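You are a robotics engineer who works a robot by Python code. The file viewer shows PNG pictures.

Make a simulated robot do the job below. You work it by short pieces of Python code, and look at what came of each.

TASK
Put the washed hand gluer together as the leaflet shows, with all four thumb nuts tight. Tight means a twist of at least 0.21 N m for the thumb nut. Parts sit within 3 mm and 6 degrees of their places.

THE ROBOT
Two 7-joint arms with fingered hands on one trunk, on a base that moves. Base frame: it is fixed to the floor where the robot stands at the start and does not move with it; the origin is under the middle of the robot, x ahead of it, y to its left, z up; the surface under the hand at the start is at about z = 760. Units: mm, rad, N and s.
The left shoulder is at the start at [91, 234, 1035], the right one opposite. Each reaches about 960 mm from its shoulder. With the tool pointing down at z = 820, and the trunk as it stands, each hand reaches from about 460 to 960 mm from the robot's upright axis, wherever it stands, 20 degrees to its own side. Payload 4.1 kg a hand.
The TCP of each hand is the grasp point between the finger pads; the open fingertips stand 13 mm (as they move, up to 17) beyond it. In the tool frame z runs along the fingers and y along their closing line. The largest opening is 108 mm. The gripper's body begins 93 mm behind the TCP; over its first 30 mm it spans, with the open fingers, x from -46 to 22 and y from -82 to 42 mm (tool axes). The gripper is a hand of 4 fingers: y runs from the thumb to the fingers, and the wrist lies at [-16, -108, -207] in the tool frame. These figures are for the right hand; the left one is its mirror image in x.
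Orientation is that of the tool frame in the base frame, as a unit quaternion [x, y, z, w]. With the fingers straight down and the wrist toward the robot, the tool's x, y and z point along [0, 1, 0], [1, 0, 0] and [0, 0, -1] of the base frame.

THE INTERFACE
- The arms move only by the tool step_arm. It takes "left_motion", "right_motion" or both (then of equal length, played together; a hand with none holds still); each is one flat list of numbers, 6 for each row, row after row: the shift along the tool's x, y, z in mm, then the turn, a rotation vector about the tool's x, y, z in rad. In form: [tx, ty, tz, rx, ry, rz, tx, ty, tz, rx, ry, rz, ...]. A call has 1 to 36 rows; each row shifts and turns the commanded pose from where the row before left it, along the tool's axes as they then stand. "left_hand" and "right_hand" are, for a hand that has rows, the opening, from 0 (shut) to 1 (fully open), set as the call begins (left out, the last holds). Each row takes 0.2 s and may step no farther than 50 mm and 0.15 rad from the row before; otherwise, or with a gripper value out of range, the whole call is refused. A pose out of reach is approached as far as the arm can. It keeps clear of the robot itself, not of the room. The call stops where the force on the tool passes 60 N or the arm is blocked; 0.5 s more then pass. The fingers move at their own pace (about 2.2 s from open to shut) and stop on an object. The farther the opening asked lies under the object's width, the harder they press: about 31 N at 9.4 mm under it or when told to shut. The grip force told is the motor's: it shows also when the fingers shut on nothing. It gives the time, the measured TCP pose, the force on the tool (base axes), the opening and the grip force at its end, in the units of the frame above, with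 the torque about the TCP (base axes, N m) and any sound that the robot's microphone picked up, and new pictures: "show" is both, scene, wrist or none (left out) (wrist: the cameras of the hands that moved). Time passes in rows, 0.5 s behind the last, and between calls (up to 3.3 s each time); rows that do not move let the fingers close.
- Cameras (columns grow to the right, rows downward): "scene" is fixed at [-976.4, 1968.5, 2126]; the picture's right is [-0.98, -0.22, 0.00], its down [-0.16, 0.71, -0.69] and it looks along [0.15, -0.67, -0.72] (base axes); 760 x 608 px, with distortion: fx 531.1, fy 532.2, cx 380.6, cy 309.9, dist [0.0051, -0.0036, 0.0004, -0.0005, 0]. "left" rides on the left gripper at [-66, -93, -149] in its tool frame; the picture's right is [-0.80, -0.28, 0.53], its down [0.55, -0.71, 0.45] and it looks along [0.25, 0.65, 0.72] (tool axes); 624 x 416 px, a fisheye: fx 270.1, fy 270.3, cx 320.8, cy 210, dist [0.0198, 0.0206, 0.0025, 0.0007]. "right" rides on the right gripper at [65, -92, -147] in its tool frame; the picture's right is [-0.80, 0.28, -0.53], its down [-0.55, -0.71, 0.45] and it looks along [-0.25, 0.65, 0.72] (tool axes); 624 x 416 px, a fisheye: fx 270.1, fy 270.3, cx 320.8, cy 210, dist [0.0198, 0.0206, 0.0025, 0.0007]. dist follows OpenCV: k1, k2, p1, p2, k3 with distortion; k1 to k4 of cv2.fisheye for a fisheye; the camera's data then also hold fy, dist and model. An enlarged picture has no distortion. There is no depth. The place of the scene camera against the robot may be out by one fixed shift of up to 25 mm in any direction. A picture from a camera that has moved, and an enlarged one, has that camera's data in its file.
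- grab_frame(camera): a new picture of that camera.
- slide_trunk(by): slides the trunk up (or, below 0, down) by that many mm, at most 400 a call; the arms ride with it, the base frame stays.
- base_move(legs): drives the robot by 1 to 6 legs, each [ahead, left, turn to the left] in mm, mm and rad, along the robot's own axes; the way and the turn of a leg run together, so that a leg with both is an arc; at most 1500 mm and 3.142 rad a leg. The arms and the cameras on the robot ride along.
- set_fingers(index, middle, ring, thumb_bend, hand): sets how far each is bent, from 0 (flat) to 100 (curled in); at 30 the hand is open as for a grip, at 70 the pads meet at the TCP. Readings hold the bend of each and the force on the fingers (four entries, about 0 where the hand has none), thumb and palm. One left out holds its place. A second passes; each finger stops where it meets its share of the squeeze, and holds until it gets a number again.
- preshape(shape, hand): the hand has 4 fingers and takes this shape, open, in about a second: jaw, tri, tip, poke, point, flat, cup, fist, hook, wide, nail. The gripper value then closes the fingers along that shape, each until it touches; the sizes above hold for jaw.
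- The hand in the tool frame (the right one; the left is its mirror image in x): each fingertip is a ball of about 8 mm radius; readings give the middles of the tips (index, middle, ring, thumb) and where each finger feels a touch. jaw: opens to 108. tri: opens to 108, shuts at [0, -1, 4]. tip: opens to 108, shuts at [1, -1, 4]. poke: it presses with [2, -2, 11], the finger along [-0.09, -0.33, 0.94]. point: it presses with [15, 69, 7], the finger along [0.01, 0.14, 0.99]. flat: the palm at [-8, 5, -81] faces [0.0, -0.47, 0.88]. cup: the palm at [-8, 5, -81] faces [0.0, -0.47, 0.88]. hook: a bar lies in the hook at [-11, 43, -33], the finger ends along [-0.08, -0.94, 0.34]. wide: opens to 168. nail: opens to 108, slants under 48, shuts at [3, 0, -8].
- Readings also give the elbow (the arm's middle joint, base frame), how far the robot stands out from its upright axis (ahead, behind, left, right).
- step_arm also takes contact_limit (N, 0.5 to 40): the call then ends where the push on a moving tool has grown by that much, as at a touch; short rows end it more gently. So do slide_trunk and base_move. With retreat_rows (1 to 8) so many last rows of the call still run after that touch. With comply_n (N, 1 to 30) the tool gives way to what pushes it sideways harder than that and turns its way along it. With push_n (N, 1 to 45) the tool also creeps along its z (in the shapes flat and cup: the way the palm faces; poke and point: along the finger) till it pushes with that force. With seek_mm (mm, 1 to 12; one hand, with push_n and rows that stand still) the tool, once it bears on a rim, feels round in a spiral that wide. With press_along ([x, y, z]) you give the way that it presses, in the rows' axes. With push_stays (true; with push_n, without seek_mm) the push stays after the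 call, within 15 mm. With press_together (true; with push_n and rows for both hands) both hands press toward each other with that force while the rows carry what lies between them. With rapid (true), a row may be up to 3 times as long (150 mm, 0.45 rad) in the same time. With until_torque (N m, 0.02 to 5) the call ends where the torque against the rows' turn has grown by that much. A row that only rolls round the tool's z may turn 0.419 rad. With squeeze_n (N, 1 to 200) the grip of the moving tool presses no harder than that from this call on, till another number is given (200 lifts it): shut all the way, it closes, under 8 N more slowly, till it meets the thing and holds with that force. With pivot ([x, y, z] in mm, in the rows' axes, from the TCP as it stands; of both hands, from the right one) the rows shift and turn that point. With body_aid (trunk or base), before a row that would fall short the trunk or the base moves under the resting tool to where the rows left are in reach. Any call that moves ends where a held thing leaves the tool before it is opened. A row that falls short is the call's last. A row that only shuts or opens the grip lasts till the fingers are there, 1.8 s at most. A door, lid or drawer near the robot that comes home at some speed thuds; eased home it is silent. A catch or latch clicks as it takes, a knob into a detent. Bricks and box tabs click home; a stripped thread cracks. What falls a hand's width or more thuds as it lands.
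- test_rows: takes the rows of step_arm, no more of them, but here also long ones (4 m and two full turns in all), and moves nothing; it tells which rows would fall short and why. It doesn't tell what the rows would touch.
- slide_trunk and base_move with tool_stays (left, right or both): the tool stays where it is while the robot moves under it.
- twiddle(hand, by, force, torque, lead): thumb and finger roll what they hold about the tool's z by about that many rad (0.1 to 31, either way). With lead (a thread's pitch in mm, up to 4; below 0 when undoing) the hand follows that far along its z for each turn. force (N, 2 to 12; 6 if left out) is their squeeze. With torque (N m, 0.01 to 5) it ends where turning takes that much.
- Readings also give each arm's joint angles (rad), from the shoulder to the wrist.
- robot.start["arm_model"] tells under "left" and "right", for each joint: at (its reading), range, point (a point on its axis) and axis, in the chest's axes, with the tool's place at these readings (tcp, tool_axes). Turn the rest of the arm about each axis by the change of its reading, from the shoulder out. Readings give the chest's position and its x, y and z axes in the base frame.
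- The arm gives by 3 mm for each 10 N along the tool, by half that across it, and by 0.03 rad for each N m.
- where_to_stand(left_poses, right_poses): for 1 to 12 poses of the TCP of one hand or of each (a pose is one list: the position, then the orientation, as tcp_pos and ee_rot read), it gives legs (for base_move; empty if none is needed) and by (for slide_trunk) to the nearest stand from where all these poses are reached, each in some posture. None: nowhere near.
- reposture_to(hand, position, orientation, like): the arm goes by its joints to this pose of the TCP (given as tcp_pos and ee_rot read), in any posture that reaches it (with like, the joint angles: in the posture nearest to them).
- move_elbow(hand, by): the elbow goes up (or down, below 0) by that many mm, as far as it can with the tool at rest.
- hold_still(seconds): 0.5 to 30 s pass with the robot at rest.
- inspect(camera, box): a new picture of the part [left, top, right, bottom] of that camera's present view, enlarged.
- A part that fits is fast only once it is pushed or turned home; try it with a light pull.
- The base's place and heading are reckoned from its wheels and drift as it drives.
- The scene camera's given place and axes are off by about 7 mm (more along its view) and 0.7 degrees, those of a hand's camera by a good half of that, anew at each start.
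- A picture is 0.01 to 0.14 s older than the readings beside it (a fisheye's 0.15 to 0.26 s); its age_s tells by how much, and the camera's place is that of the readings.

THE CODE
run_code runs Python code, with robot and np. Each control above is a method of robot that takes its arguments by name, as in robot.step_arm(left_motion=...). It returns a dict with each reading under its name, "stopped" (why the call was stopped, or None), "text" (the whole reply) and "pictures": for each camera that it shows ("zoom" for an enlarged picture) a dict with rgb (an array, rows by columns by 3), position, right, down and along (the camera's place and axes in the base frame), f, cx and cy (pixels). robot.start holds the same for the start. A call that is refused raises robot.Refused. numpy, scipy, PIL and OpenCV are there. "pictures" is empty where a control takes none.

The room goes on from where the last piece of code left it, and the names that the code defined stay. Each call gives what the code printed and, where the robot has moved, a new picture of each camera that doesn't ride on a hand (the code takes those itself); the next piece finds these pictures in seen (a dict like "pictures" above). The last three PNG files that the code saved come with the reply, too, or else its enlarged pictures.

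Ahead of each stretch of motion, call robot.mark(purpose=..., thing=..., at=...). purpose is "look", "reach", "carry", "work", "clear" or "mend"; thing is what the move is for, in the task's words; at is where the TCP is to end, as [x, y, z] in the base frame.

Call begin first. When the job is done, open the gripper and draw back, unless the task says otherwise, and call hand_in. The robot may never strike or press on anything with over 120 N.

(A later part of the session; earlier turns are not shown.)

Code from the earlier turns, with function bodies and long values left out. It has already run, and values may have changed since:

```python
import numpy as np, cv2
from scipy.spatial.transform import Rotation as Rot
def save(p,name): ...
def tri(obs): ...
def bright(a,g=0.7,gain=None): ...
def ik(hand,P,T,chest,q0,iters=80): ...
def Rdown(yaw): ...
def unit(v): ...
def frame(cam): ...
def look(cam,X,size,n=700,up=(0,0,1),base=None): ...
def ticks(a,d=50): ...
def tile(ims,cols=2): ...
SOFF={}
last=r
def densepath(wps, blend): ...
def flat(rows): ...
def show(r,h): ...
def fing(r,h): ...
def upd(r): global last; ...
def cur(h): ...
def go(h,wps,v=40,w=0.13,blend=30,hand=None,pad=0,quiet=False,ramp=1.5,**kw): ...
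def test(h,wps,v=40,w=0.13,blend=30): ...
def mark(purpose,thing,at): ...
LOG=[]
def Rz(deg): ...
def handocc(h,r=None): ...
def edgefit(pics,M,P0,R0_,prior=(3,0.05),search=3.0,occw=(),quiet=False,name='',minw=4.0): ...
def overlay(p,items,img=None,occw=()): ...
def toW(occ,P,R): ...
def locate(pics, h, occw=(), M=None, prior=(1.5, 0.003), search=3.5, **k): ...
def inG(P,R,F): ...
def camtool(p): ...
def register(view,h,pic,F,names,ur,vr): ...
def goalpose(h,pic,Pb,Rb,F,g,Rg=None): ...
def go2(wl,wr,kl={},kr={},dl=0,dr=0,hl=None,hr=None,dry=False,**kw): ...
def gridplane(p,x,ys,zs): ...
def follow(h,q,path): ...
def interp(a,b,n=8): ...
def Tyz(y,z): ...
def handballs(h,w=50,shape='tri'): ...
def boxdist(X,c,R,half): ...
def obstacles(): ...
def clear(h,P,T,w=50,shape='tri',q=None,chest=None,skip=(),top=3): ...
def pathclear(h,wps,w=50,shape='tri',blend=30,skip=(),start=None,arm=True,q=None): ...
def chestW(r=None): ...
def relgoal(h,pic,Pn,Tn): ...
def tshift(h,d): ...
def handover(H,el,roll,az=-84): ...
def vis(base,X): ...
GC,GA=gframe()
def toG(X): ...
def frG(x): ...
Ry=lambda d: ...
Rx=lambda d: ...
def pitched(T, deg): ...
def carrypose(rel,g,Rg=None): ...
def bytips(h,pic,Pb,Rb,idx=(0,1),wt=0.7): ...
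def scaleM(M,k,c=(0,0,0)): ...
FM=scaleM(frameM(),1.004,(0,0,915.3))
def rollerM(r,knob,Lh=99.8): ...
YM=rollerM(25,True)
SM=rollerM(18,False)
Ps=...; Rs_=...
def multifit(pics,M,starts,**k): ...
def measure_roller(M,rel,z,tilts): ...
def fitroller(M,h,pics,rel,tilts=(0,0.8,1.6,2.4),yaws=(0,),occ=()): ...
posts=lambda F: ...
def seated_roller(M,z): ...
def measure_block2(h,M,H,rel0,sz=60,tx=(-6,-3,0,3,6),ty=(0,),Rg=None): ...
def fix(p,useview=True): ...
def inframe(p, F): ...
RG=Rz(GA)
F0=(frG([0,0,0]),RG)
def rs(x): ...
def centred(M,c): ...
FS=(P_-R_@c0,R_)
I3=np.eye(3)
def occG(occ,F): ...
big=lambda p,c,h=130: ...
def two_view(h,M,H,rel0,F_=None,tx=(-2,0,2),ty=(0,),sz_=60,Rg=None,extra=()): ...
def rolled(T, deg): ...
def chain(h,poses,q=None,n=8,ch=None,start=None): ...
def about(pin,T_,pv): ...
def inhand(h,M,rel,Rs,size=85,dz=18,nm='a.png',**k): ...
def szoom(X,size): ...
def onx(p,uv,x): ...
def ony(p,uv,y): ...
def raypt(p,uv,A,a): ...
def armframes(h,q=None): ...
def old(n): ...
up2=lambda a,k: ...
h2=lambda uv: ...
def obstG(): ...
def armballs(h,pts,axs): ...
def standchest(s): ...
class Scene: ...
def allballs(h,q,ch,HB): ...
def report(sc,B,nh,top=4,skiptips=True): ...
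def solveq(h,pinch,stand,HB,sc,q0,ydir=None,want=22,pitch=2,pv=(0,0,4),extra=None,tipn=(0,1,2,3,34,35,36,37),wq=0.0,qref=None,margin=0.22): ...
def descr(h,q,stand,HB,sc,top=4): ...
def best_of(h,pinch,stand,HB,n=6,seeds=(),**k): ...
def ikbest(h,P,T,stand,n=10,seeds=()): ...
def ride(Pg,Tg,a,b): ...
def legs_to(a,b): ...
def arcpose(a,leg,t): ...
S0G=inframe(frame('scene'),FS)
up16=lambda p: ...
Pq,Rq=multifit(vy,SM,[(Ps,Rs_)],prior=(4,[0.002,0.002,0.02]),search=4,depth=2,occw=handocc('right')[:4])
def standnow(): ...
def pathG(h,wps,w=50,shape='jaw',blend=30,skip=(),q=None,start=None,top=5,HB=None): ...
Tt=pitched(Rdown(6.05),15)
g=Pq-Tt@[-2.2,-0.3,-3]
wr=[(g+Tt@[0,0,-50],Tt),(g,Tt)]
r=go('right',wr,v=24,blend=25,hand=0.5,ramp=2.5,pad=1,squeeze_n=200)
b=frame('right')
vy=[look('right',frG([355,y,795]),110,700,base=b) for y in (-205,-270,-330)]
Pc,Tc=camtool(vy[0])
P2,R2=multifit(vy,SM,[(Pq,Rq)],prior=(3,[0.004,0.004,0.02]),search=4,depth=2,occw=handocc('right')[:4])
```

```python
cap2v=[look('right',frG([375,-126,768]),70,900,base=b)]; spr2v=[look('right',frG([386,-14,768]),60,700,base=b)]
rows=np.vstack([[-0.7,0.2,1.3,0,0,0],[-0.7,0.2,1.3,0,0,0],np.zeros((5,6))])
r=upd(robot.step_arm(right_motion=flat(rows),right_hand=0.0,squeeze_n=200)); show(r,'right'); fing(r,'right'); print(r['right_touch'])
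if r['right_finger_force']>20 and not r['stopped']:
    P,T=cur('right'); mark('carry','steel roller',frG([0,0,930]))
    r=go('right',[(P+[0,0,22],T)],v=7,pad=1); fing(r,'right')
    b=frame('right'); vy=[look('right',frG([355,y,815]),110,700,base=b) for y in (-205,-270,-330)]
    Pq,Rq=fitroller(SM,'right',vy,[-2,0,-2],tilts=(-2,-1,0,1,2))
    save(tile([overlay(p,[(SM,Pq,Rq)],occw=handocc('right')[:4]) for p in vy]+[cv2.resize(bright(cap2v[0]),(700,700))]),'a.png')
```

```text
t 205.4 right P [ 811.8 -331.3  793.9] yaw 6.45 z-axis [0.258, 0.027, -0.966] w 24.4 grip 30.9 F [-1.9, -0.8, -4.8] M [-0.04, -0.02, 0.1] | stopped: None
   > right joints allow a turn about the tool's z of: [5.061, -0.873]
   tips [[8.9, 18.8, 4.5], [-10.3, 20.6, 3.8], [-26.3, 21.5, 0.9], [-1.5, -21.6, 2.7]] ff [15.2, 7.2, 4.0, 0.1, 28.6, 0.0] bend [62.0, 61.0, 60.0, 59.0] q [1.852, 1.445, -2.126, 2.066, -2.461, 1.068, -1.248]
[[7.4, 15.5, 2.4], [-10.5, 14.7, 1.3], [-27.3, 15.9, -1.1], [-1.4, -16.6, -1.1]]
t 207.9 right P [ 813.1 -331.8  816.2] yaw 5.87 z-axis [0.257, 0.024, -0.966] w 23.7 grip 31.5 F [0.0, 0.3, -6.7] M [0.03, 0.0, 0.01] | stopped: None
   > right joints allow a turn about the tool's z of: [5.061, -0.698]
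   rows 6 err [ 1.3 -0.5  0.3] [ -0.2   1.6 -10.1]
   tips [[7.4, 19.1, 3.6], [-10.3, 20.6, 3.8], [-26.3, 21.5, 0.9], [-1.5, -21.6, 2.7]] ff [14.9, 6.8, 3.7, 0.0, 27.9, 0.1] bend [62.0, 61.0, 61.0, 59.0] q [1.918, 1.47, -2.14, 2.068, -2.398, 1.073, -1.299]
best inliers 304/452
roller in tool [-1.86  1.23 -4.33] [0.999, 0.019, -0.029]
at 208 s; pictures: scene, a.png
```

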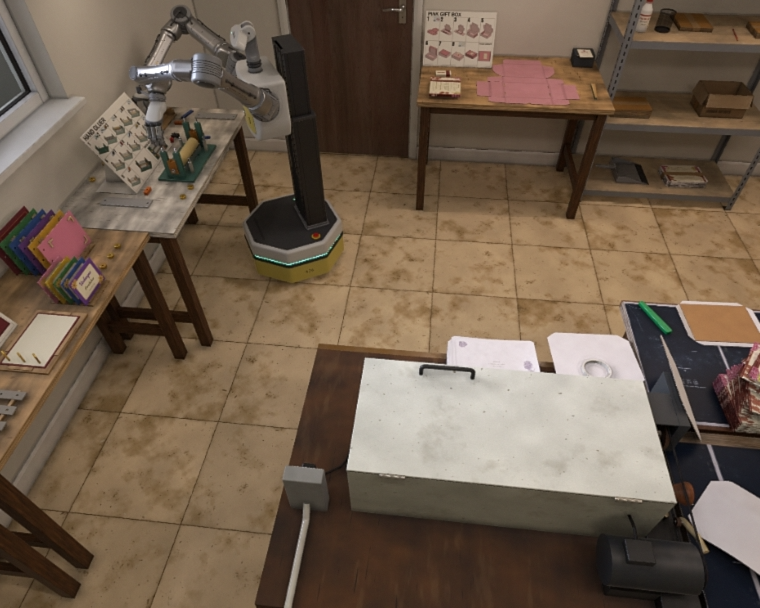

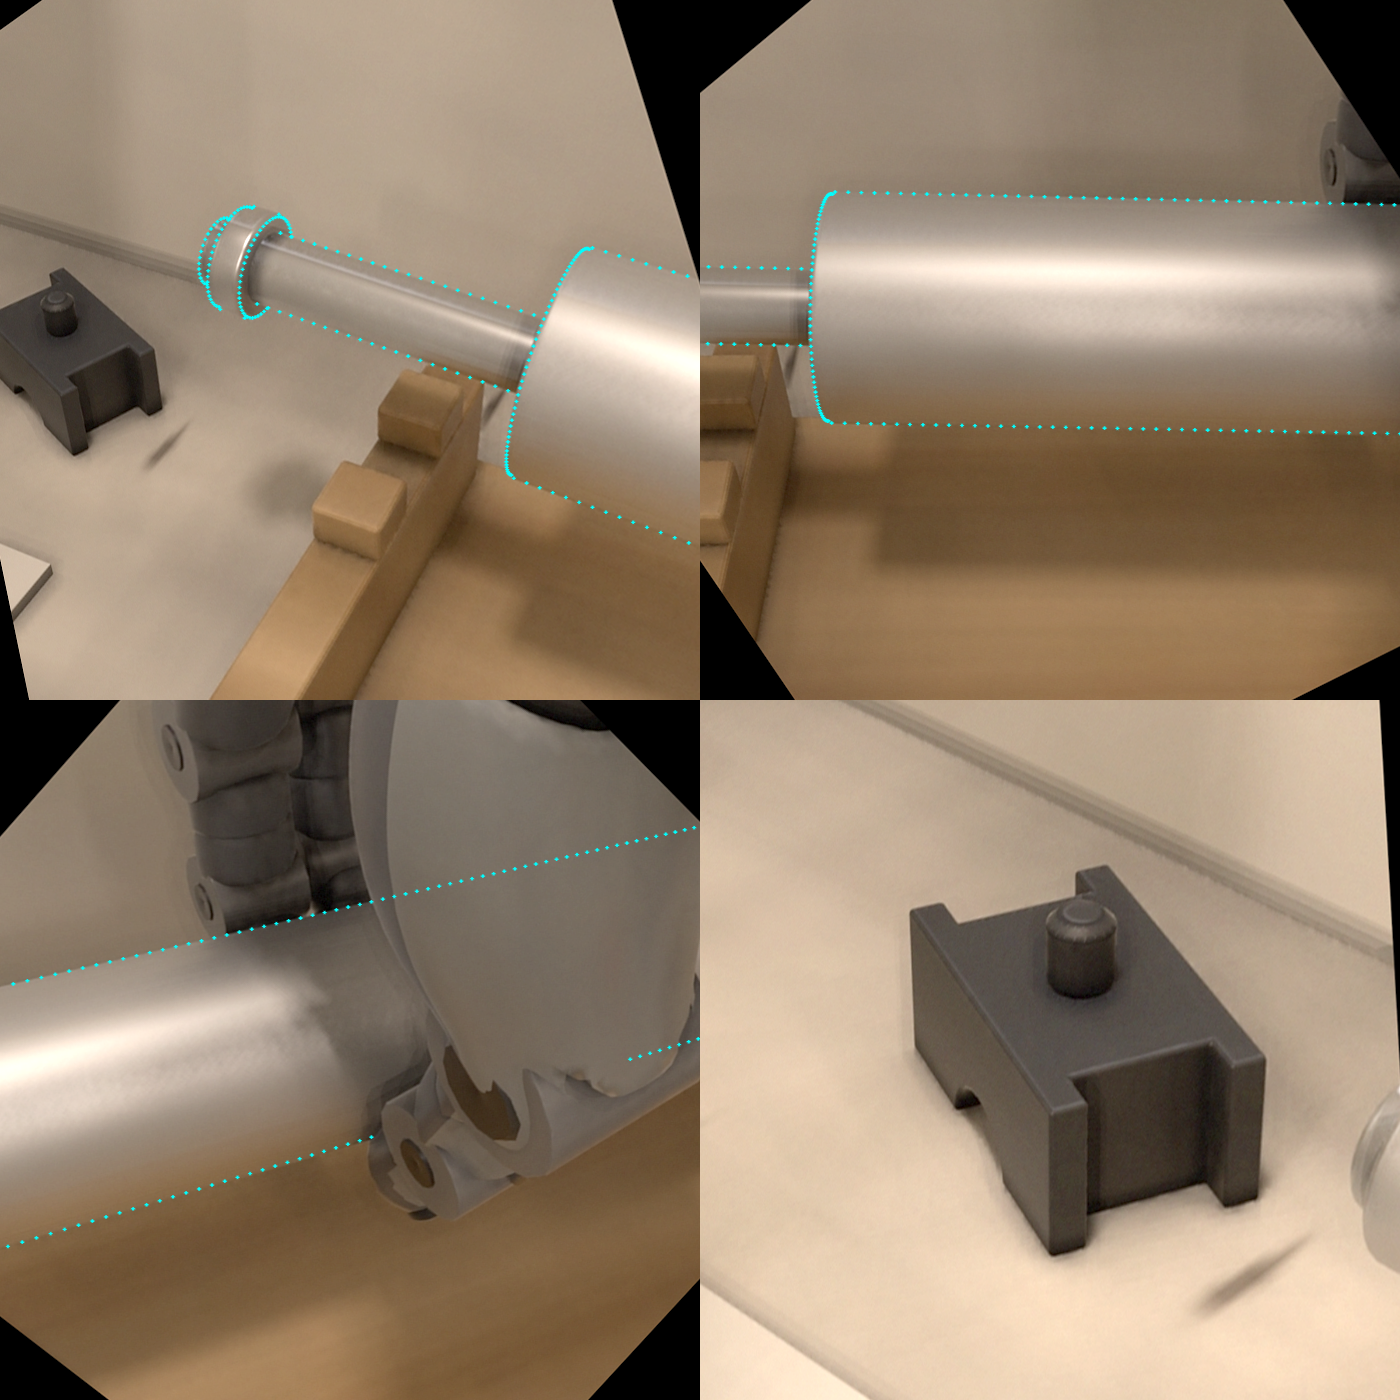

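```python
Pc,Tc=camtool(vy[0]); yax=Tc.T@Rq[:,1]; relp=Tc.T@(Pq-Pc)
def rollerpose(g,pitch,relp,yax):
    T=pitched(Rdown(GA),pitch); a=T@yax; D=Rot.align_vectors([RG[:,1]],[a])[0].as_matrix(); T=D@T; return frG(g)-T@relp,T
def armgap(ql,qr,wl=36,wr=30,sl='jaw',sr='jaw'):
    c,C=chestW(); ch=(toG(c),RG.T@C); A=allballs('left',ql,ch,handballs('left',wl,sl))[2]; B=allballs('right',qr,ch,handballs('right',wr,sr))[2]
    D=np.linalg.norm(A[:,None,:3]-B[None,:,:3],axis=2)-A[:,None,3]-B[None,:,3]; i,j=np.unravel_index(D.argmin(),D.shape); return round(float(D.min())),int(i),int(j)
wr=[rollerpose([300,-336,880],12,relp,yax),rollerpose([110,-310,946],3,relp,yax),rollerpose([0,0,946],2,relp,yax),rollerpose([0,0,882],2,relp,yax)]
q1=pathG('right',wr[:3],w=24,blend=[40,80]); print(armgap(np.array(last['left_joint angles']),q1))
q2=pathG('right',wr,w=24,blend=[40,80,25]); print(armgap(np.array(last['left_joint angles']),q2)); test('right',wr,blend=[40,80,25])
```

```text
clearance [(12.6, 'stud+1-1', 30, [45, -128, 942]), (18.2, 'wall', 6, [360, -335, 812]), (30.6, 'cradle', 30, [360, -335, 812]), (32.5, 'post+1-1', 30, [45, -128, 942]), (36.6, 'table', 30, [360, -335, 812])] margin 0.03 err 0.0 [ 2.25  0.5  -1.65  1.86 -1.48  1.57 -0.93]
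(3, 52, 59)
clearance [(12.7, 'stud+1-1', 30, [49, -138, 942]), (18.2, 'wall', 6, [360, -335, 812]), (30.6, 'cradle', 30, [360, -335, 812]), (32.5, 'post+1-1', 30, [49, -138, 942]), (36.6, 'table', 30, [360, -335, 812])] margin 0.03 err 0.0 [ 2.23  0.41 -1.76  1.89 -1.53  1.45 -0.81]
(34, 51, 59)
every row is in reach
right fingertips at the last pose, as now bent (base frame): [[436.0, -27.0, 879.0], [439.0, -43.0, 880.0], [442.0, -60.0, 884.0], [397.0, -40.0, 879.0]]
at 208 s; pictures: scene
```

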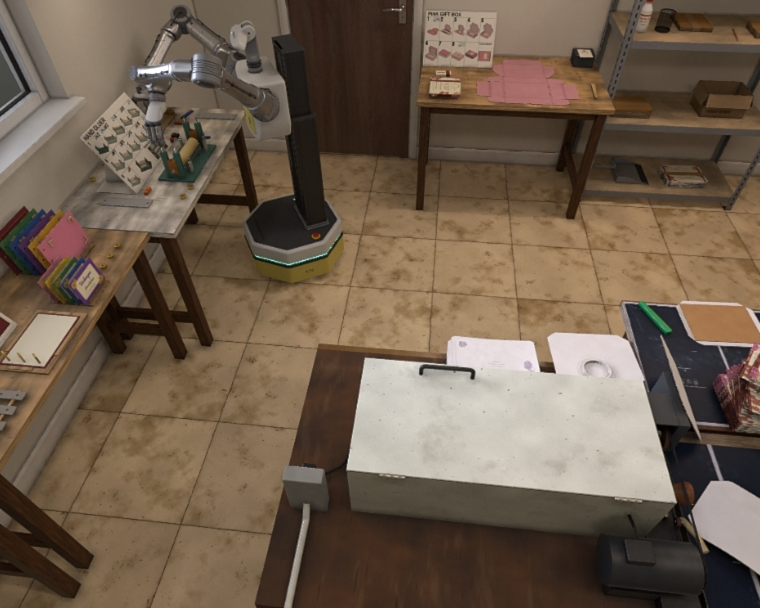

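```python
wr=[rollerpose([300,-336,880],12,relp,yax),rollerpose([175,-325,948],4,relp,yax),rollerpose([0,0,948],2,relp,yax),rollerpose([0,0,884],2,relp,yax)]
wl=[(frG([-10,340,955]),RG@Rdown(-12))]
ql=pathG('left',wl,w=36); q1=pathG('right',wr[:3],w=24,blend=[40,80]); print(armgap(ql,q1))
go2(wl,wr,kl=dict(v=30,w=0.14),kr=dict(v=30,blend=[40,80,22],ramp=3),dry=True)
```

```text
clearance [(87.1, 'stud-1+1', 30, [-22, 217, 999]), (98.8, 'stud+1+1', 30, [-22, 217, 999]), (102.4, 'post-1+1', 30, [-22, 217, 999]), (108.5, 'post+1+1', 30, [-22, 217, 999]), (164.2, 'pin-1+1', 30, [-22, 217, 999])] margin 0.02 err 22.9 [ 1.18  1.45 -0.9   1.53 -1.22  1.16 -2.98]
clearance [(18.2, 'wall', 6, [360, -335, 812]), (20.9, 'stud+1-1', 30, [60, -112, 944]), (30.6, 'cradle', 30, [360, -335, 812]), (35.9, 'post+1-1', 30, [75, -139, 944]), (36.6, 'table', 30, [360, -335, 812])] margin 0.12 err 0.0 [ 2.23  0.5  -1.62  1.86 -1.49  1.59 -0.93]
(181, 53, 53)
25 left hand would fall short: row 12, 13, 14 (row 12: joint 7 at its end (1 is at the shoulder); short by 3.0 mm and 0.035 rad; another posture of the arm reaches the last pose; with body_aid the robot looks for a place from which the rows are in reach)
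left fingertips at the last pose, as now bent (base frame): [[396.0, 290.0, 955.0], [398.0, 308.0, 955.0], [399.0, 325.0, 959.0], [347.0, 305.0, 956.0]]
right fingertips at the last pose, as now bent (base frame): [[436.0, -27.0, 881.0], [439.0, -44.0, 882.0], [442.0, -60.0, 886.0], [398.0, -40.0, 881.0]]
at 208 s; pictures: scene
```

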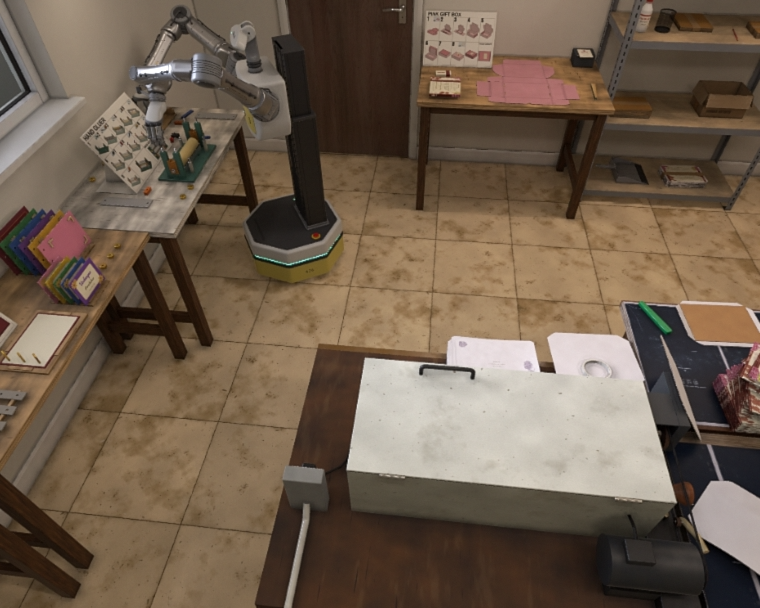

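```python
def sight(h,q,X,w=36,shape='jaw'):
    c,C=chestW(); B=allballs(h,q,(toG(c),RG.T@C),handballs(h,w,shape))[2]; d=unit(S0G['position']-np.array(X,float)); v=B[:,:3]-np.array(X,float); t=np.maximum(v@d,0)
    return round(float((np.linalg.norm(v-t[:,None]*d,axis=1)-B[:,3]).min()))
for g,y in (([-200,260,950],20),([-180,280,1050],20),([-10,340,980],25),([-100,300,1060],20),([-220,300,900],25)):
    ql=pathG('left',[(frG(g),RG@Rdown(y))],w=36,top=1); print(g,y,armgap(ql,q1),[sight('left',ql,X) for X in ([0,135,880],[0,135,930],[0,-135,880],[0,-135,930],[0,0,860])])
```

```text
clearance [(86.3, 'stud-1+1', 30, [-40, 222, 994])] margin 0.22 err 0.0 [ 1.98  2.1  -1.74  2.27 -1.47  1.06 -2.73]
[-200, 260, 950] 20 (144, 53, 53) [50, 60, 8, 31, 2]
clearance [(87.1, 'stud-1+1', 30, [-22, 217, 999])] margin 0.20 err 0.0 [ 2.11  1.99 -1.63  2.06 -1.32  1.27 -2.8 ]
[-180, 280, 1050] 20 (167, 53, 58) [52, 31, -2, -6, -1]
clearance [(87.1, 'stud-1+1', 30, [-22, 217, 999])] margin 0.36 err 0.0 [ 1.87  1.56 -1.68  1.73 -1.48  1.   -2.65]
[-10, 340, 980] 25 (133, 53, 53) [42, 32, 3, -29, 71]
clearance [(87.1, 'stud-1+1', 30, [-22, 217, 999])] margin 0.23 err 0.0 [ 2.04  1.77 -1.62  1.88 -1.34  1.2  -2.77]
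[-100, 300, 1060] 20 (136, 53, 59) [51, 22, 48, 32, 34]
clearance [(85.2, 'stud-1+1', 30, [-42, 226, 989])] margin 0.22 err 0.0 [ 1.87  2.17 -1.83  2.25 -1.57  0.93 -2.75]
[-220, 300, 900] 25 (176, 53, 53) [63, 79, 46, 65, 33]
at 208 s; pictures: none, as the robot has not moved
```

```python
wl=[(frG([-100,300,1055]),RG@Rdown(25))]
mark('carry','steel roller',wr[-1][0])
r=go2(wl,wr,kl=dict(v=30,w=0.13),kr=dict(v=30,blend=[40,80,22],ramp=3)); fing(r,'right')
def roller3(M,z,rel,tilts,held=True):
    b=frame('right'); vy=[look('right',frG([0,y,z]),120,700,base=b) for y in (125,45,-130)]; vw=look('right',frG([0,135,880]),110,700,base=b)
    Pq,Rq=fitroller(M,'right',vy,rel,tilts=tilts,occ=posts(F0))
    F=locate([vw,vy[0],vy[2]],'right',occw=toW(M['occ'],Pq,Rq)+toW(YM['occ'],frG([0,0,811]),RG))
    p,R_=inG(Pq,Rq,F); print('hand view: centre',p,'ends',p+R_[:,1]*135,p-R_[:,1]*135)
    sz_=[inframe(szoom(frG([0,y,z]),150),FS) for y in (125,-125)]; vG=[inframe(v,F) for v in vy]
    p,R_=edgefit(vG+sz_,M,p,R_,prior=(2,0.02),search=0,occw=occG(handocc('right')[:4],F0)+posts((np.zeros(3),I3))); print('all views: centre',p,'ends',p+R_[:,1]*135,p-R_[:,1]*135)
    y=R_[:,1]; x=unit(np.cross(y,[0,0,1])); R_=np.stack([x,y,np.cross(x,y)],1)
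    save(tile([cv2.resize(overlay(v,[(FM,np.zeros(3),I3),(M,p,R_)]),(760,700 if i<2 else 700)) for i,v in enumerate([vG[0],vG[2]]+sz_)]),'a.png')
    return vy,F[0]+F[1]@p,F[1]@R_,F
if not r['stopped']: vy,Pq,Rq,F=roller3(SM,884,relp,(0,1,2,3,4))
```

```text
t 214.1 left P [ 286.   251.1 1056.5] yaw 31.39 z-axis [0.005, 0.002, -1.0] w 36.1 grip 0.0 F [0.1, 0.1, 0.0] M [-0.03, -0.04, -0.02] | stopped: None
   > left joints allow a turn about the tool's z of: [0.175, -5.76]
   > right joints allow a turn about the tool's z of: [5.934, -1.745]
   rows 25 err [-2.15  0.58 -3.03] [ 1.5 -5.5  4.5]
t 214.1 right P [416.6 -38.5 884.7] yaw 7.21 z-axis [0.042, -0.021, -0.999] w 8.9 grip 30.7 F [0.4, -0.5, -7.8] M [0.1, 0.05, 0.01] | stopped: None
   > left joints allow a turn about the tool's z of: [0.175, -5.76]
   > right joints allow a turn about the tool's z of: [5.934, -1.745]
   rows 25 err [-1.76 -3.06  0.59] [ 3.2 -4.4 -0.4]
   tips [[5.6, 6.4, 1.1], [-9.6, 3.9, 0.1], [-26.6, 9.7, -1.9], [1.9, -3.7, -1.5]] ff [10.2, 0.0, 4.2, 0.0, 13.8, 0.0] bend [71.0, 72.0, 70.0, 67.0] q [2.271, 0.415, -1.787, 1.916, -1.51, 1.419, -0.799]
best inliers 83/528
roller in tool [ 0.87  2.13 -3.7 ] [0.997, -0.004, -0.076]
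frame shift [ 2.1  -3.08 -2.06] sd [0.04 0.06 0.09] turn deg [ 0.14 -0.05  0.1 ] sd [0.04 0.05 0.03] inl 569/1066
hand view: centre [ -2.13   4.18 885.86] ends [ -5.37 139.01 891.74] [   1.12 -130.66  879.98]
 shift [ 0.09  0.08 -0.15] sd [0.12 0.11 0.13] turn deg [-0.04  0.   -0.03] sd [0.08 1.14 0.08] inl 118/1124
all views: centre [ -2.03   4.26 885.71] ends [ -5.21 139.1  891.5 ] [   1.15 -130.58  879.93]
at 214 s; pictures: scene, a.png
```

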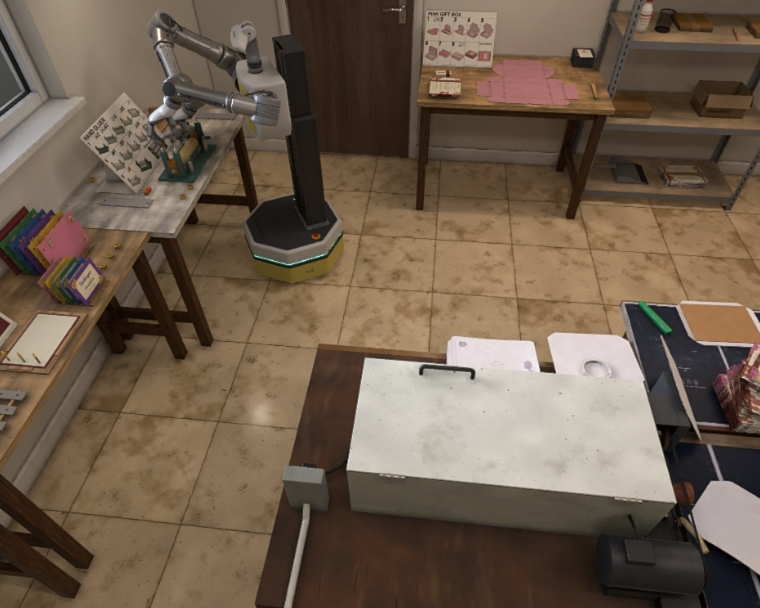

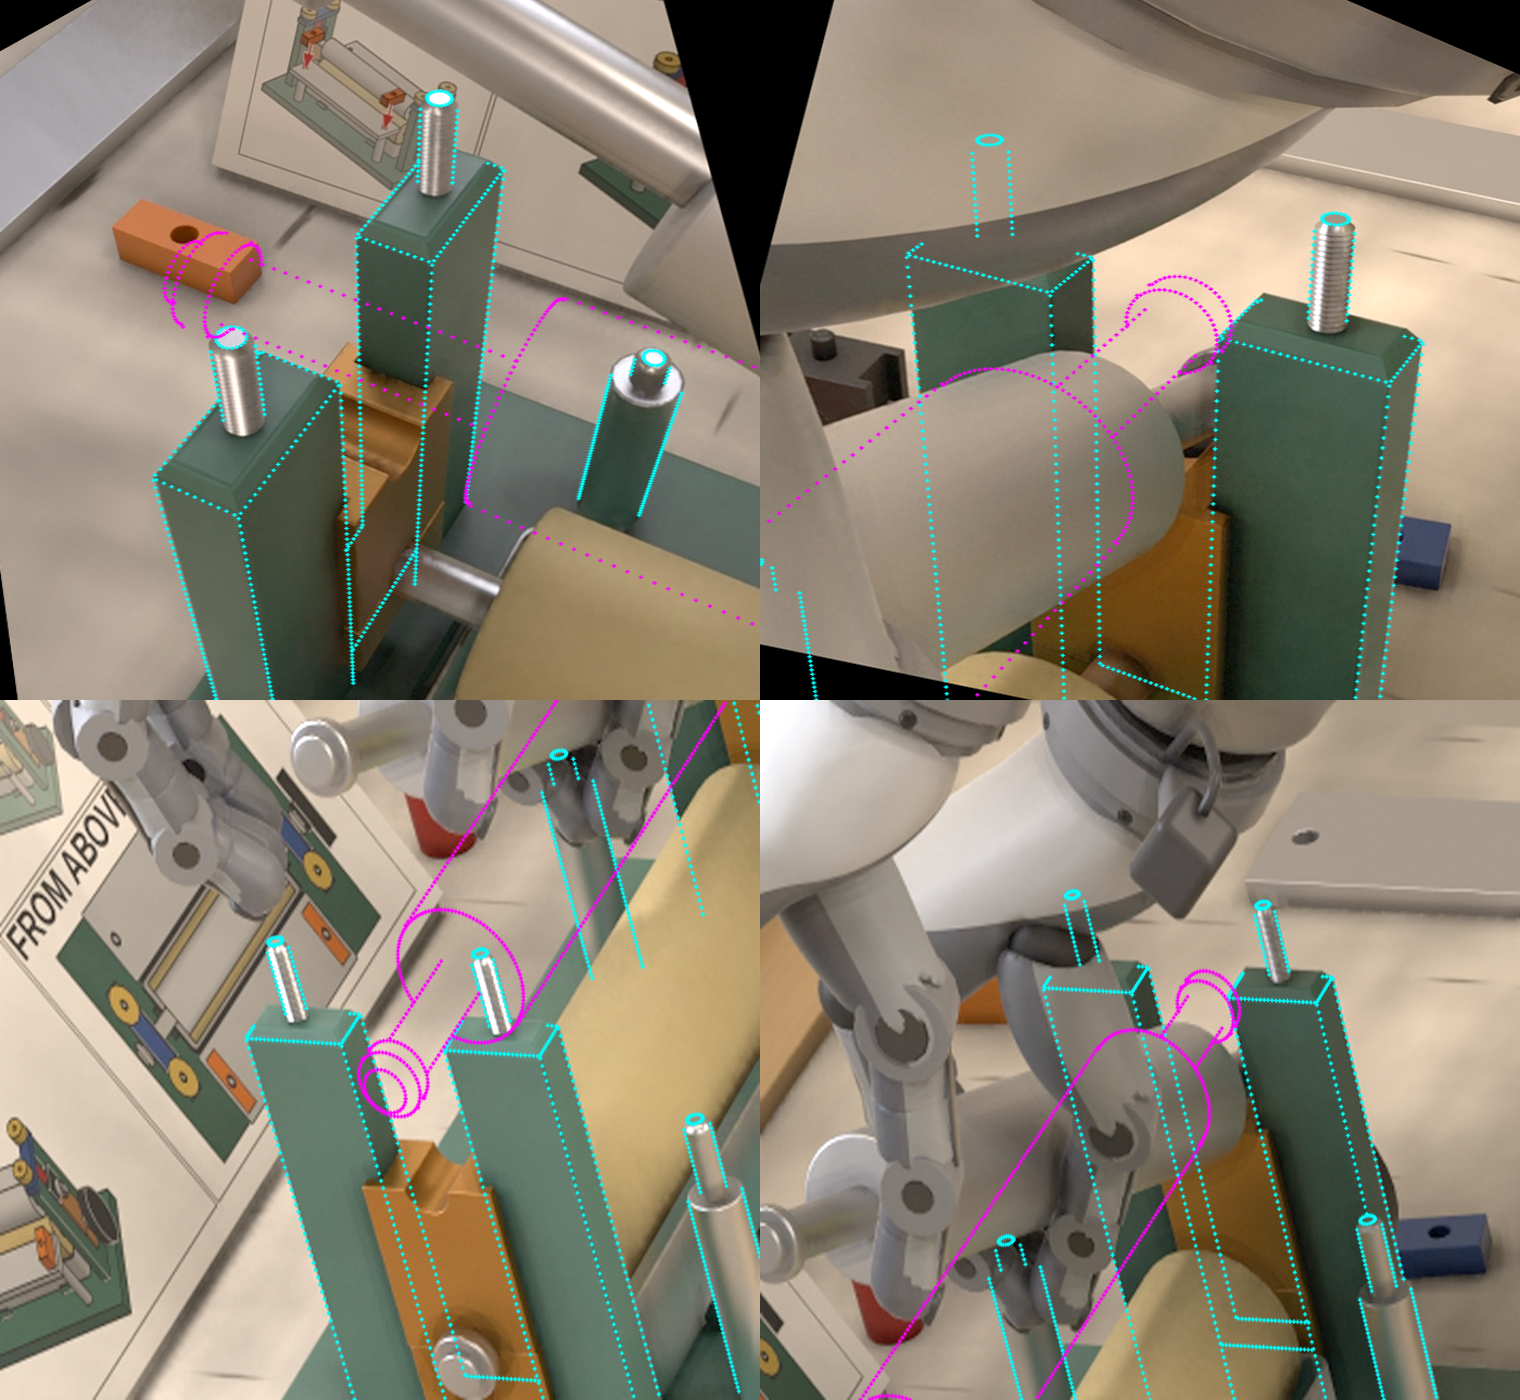

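```python
print(last['text'][:0],last['right_touch'],last['right_finger forces'])
pl=frame('left'); pr=frame('right')
vl=look('left',frG([0,0,890]),380,900,base=pl); sG=inframe(szoom(frG([0,0,890]),300),FS)
save(ticks(up16(pr)),'a.png'); save(ticks(bright(vl)),'b.png'); save(ticks(bright(sG)),'c.png')
```

```text
[[8.7, 18.2, -30.5], None, [-28.7, 10.8, -8.5], [0.6, -12.9, -25.5]] [10.2, 0.0, 4.2, 0.0, 13.8, 0.0]
at 214 s; pictures: a.png, b.png, c.png
```

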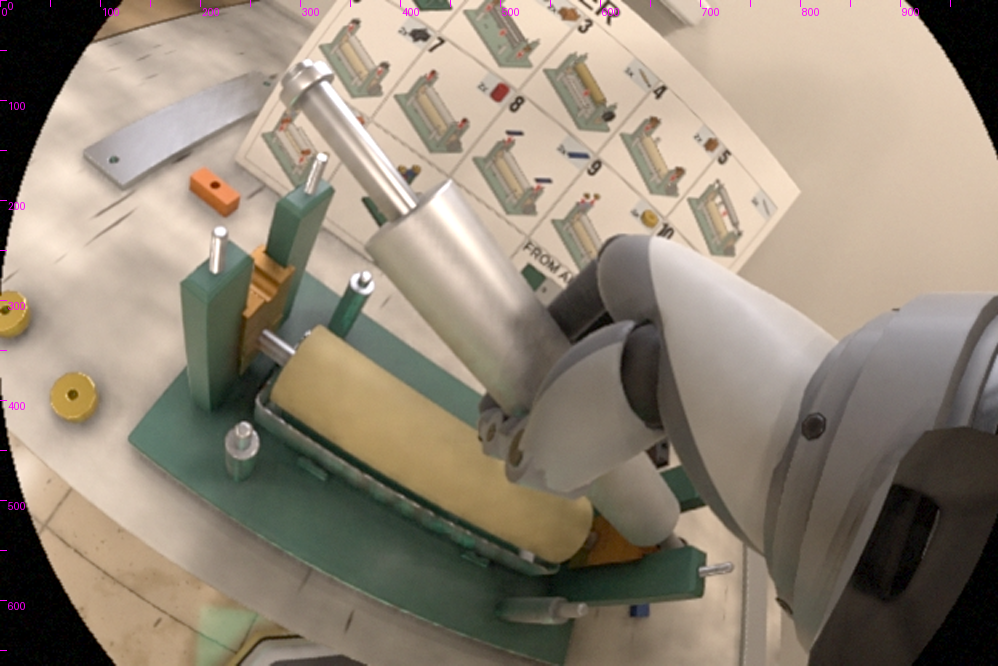

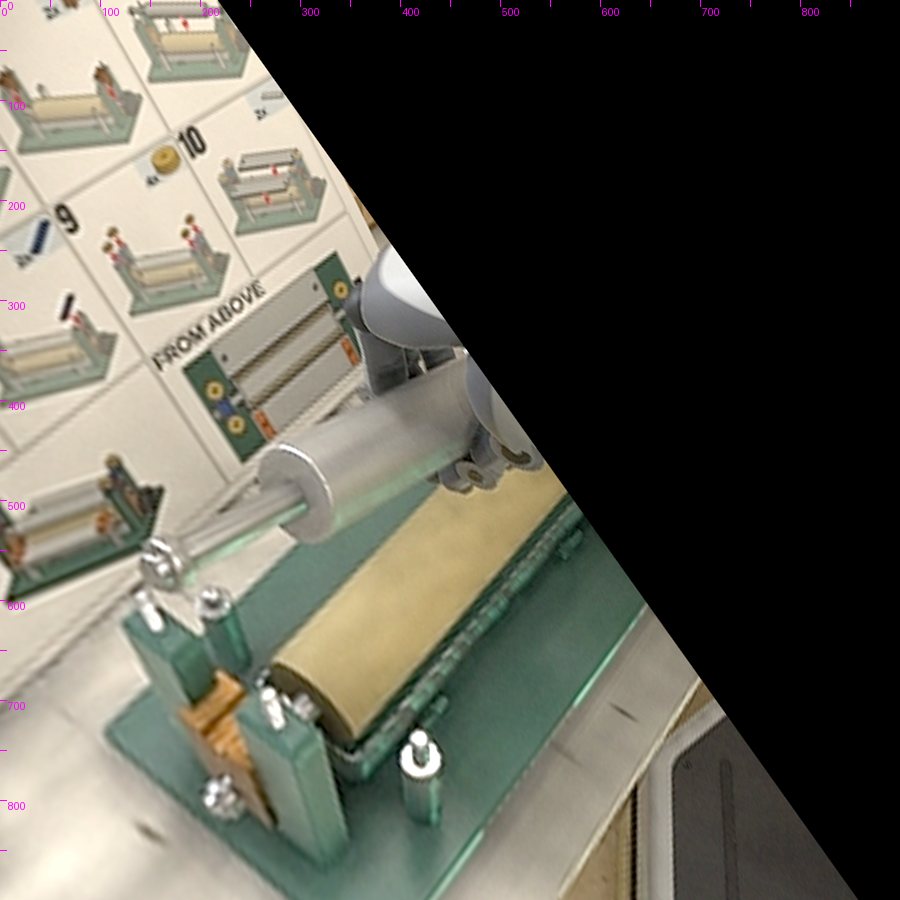

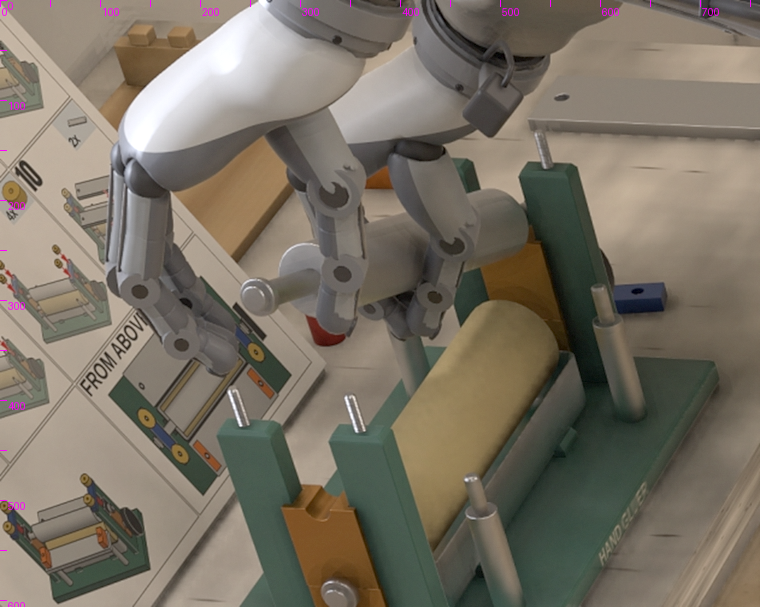

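```python
Fl=locate([look('left',frG([0,135,860]),170,900,base=pl)],'left',occw=toW(YM['occ'],frG([0,0,811]),RG),prior=(3,0.004),search=6,depth=2)
A,e=tri([(inframe(pr,F),(305/1.6,82/1.6)),(inframe(vl,Fl),(160,562)),(sG,(257,296))]); print('left end',A,e)
Bc,e=tri([(inframe(pr,F),(411/1.6,213/1.6)),(inframe(vl,Fl),(296,492))]); print('barrel end',Bc,e)
a=unit(A-Bc); print(a,np.degrees(np.arcsin(a[2])))
def rollerall(c,a,prior=(3,0.03),search=2,tilts=(0,),usel=True,M=SM):
    b=frame('right'); pts_=[c+a*t for t in (125,60,-120)]; vy=[look('right',frG(x),120,700,base=b) for x in pts_]
    vw=[look('right',frG([0,135,870]),120,700,base=b),look('right',frG([0,-130,860]),120,700,base=b)]
    x=unit(np.cross(a,[0,0,1])); R0_=np.stack([x,a,np.cross(x,a)],1)
    F=locate(vw,'right',occw=toW(M['occ'],frG(c),RG@R0_)+toW(YM['occ'],frG([0,0,811]),RG))
    pics=[inframe(v,F) for v in vy]+[inframe(szoom(frG(x),150),FS) for x in (pts_[0],pts_[2])]
    if usel: pics.append(inframe(look('left',frG(c+a*110),160,700),Fl))
    oc=occG(handocc('right')[:4]+handocc('left'),F0)+posts((np.zeros(3),I3))
    p,R_=multifit(pics,M,[(c,R0_@Rx(t)) for t in tilts],prior=prior,search=search,depth=1,occw=oc); y=R_[:,1]
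    print('centre',p,'tilt %.2f yaw %.2f'%(np.degrees(np.arcsin(y[2])),np.degrees(np.arctan2(-y[0],y[1]))),'axle at the blocks',[p+y*((s*134.8-p[1])/y[1]) for s in (1,-1)],'collar faces',p+y*148.4,p-y*148.4)
    x=unit(np.cross(y,[0,0,1])); R_=np.stack([x,y,np.cross(x,y)],1)
    save(tile([cv2.resize(overlay(v,[(FM,np.zeros(3),I3),(M,p,R_)]),(600,600)) for v in pics],3),'a.png')
    Pc,Tc=camtool(vy[0]); Pq,Rq=F[0]+F[1]@p,F[1]@R_; print('in tool',Tc.T@(Pq-Pc),Tc.T@Rq[:,1])
    return vy,Pq,Rq,F
vy,Pq,Rq,F=rollerall(A-a*156,a,tilts=(-2,-1,0,1,2))
```

```text
frame shift [ 1.86 -2.05  1.78] sd [0.26 0.13 0.31] turn deg [ 0.14  0.16 -0.06] sd [0.04 0.06 0.03] inl 506/840
left end [  0.62 135.83 964.16] [2.750306605900729, 1.9094795192026994, 1.674414653689752]
barrel end [  0.35  84.73 944.55] [0.71973878780843, 0.7197387878084242]
[0.   0.93 0.36] 20.994640881293034
frame shift [ 2.09 -3.09 -2.04] sd [0.04 0.08 0.09] turn deg [ 0.12 -0.05  0.1 ] sd [0.04 0.04 0.03] inl 483/850
best inliers 458/1639
centre [ -1.5   -7.72 911.14] tilt 18.84 yaw -0.74 axle at the blocks [array([  0.33, 134.8 , 959.76]), array([  -3.13, -134.8 ,  867.79])] collar faces [  0.31 132.72 959.05] [  -3.3  -148.16  863.23]
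in tool [-11.83   3.53 -28.57] [ 0.94  0.04 -0.35]
at 214 s; pictures: a.png
```

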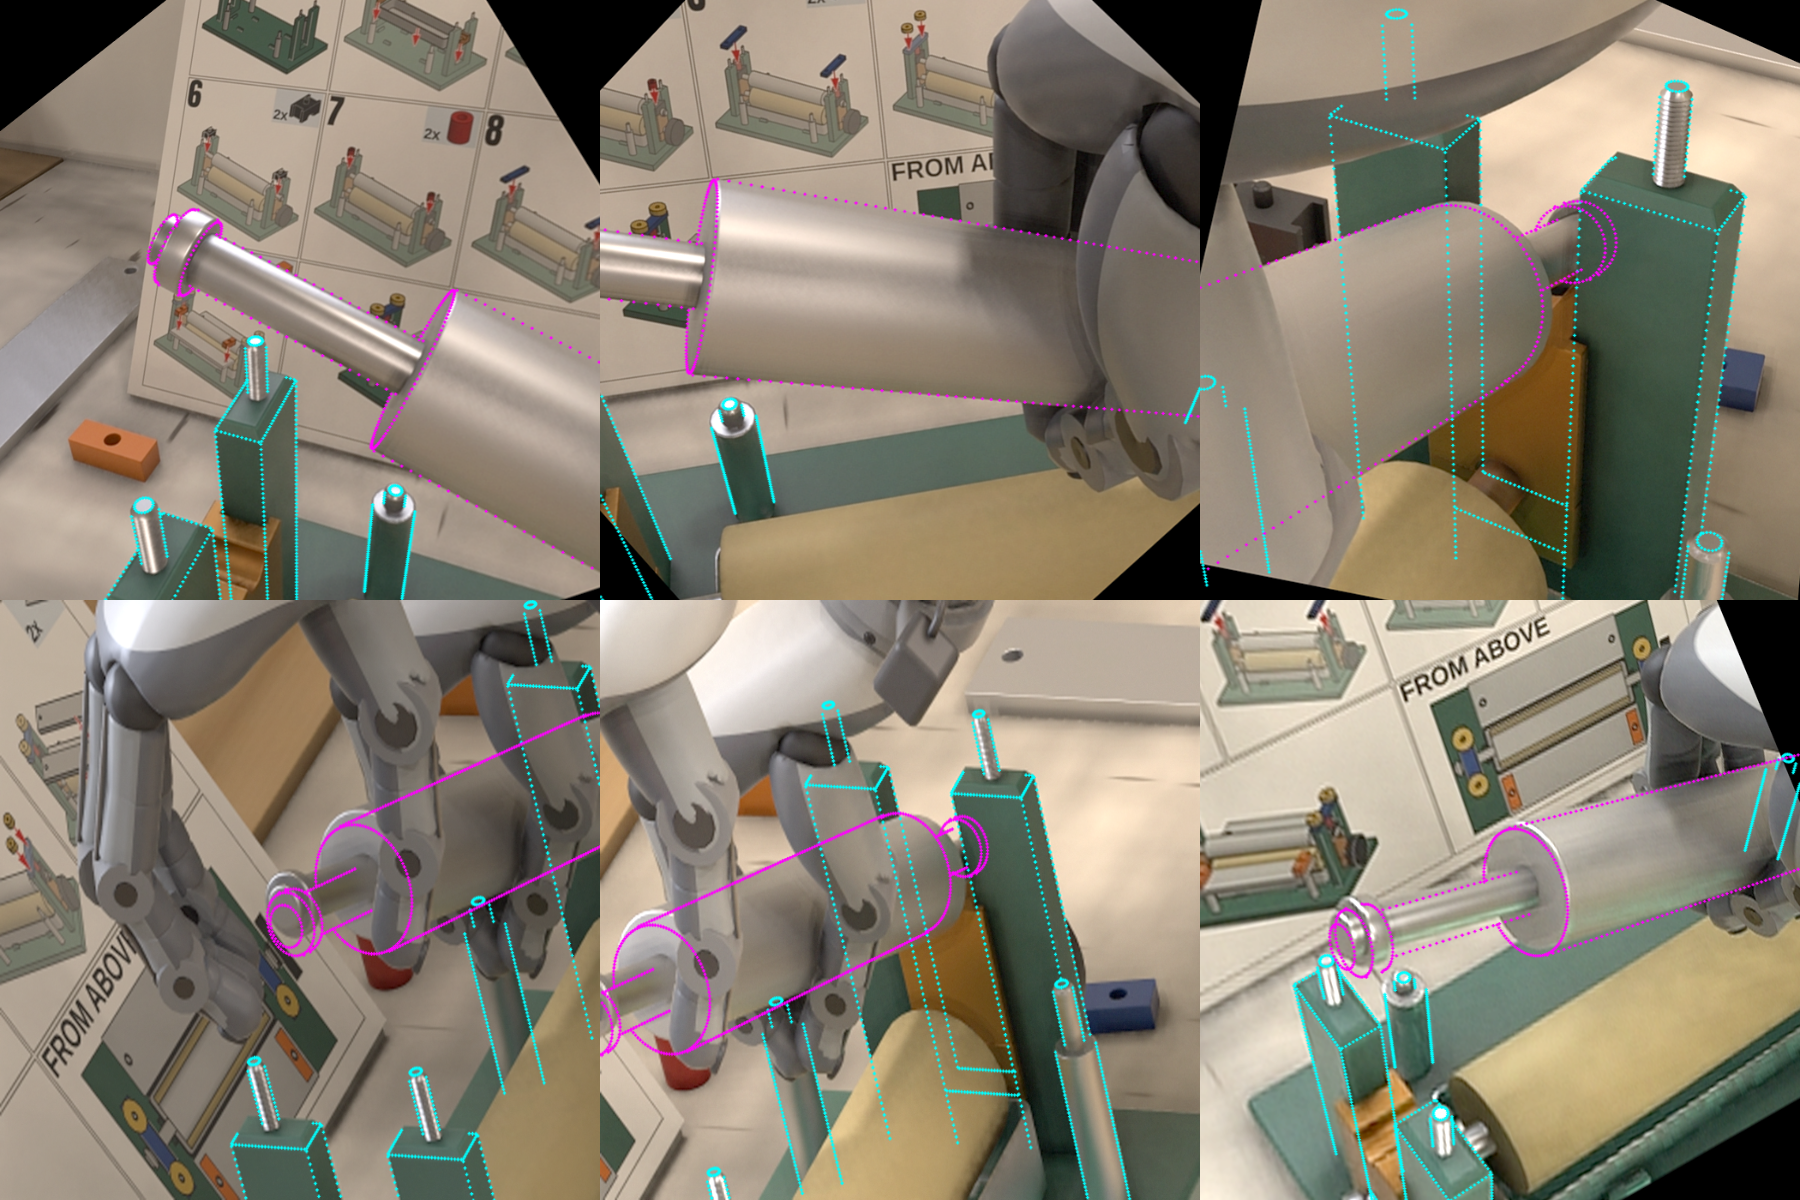

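```python
def rollergoal(collar,tilt):
    R=Rx(tilt); return goalpose('right',vy[0],Pq,Rq,F,np.array(collar,float)+R[:,1]*148.4,R)
g1=rollergoal([0,-151,864],17); g2=rollergoal([0,-150.3,857],10.8)
print(toG(g1[0]),toG(g2[0]),g2[1][:,2])
q1=pathG('right',[g1,g2],w=9,blend=2); print(armgap(np.array(last['left_joint angles']),q1))
mark('carry','steel roller',g2[0])
r=go('right',[g1,g2],v=4,w=0.03,blend=2,contact_limit=8,pad=1); fing(r,'right'); print(r['right_touch'])
vy,Pq,Rq,F=rollerall(np.array([0,-150.3,857])+Rx(11)[:,1]*148.4,Rx(11)[:,1],tilts=(-2,-1,0,1,2,4,6))
```

```text
[ -1.83  -3.46 876.07] [ -1.85  -2.01 852.6 ] [ 0.06 -0.16 -0.99]
clearance [(64.0, 'pin+1-1', 20, [-2, -2, 853]), (66.1, 'base', 0, [-2, -2, 853]), (77.7, 'pin-1-1', 20, [-2, -2, 855]), (77.8, 'pin-1+1', 36, [-2, -2, 853]), (78.2, 'pin+1+1', 3, [-2, -2, 853])] margin 0.52 err 0.0 [ 2.2   0.34 -1.81  1.82 -1.49  1.48 -0.91]
(139, 53, 59)
t 216.6 right P [417.2 -38.3 857.7] yaw 8.06 z-axis [0.049, -0.162, -0.986] w 6.6 grip 30.8 F [0.5, -1.5, -6.9] M [0.04, -0.01, -0.01] | stopped: None
   > right joints allow a turn about the tool's z of: [5.585, -1.745]
   rows 10 err [-0.82  0.92  0.57] [-2.2  8.2 -3.3]
   tips [[10.2, 4.5, 2.2], [-10.8, 2.4, -1.0], [-28.5, 5.8, -0.9], [2.3, -3.2, 0.1]] ff [10.1, 0.0, 5.7, 0.0, 16.1, 0.1] bend [71.0, 73.0, 71.0, 68.0] q [2.222, 0.335, -1.819, 1.826, -1.471, 1.463, -0.908]
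[[13.4, 20.0, -40.5], None, [-30.7, 17.0, -18.1], [0.9, -14.0, -29.4]]
frame shift [ 2.76 -1.51 -0.94] sd [0.06 0.06 0.09] turn deg [ 0.09 -0.08  0.12] sd [0.03 0.05 0.04] inl 421/701
best inliers 558/1839
centre [ -1.11  -4.89 885.73] tilt 10.06 yaw 0.65 axle at the blocks [array([ -2.69, 134.8 , 910.52]), array([   0.36, -134.8 ,  862.67])] collar faces [ -2.76 141.22 911.66] [   0.55 -151.    859.8 ]
in tool [-12.99   3.25 -31.04] [ 0.94  0.02 -0.34]
at 217 s; pictures: scene, a.png
```

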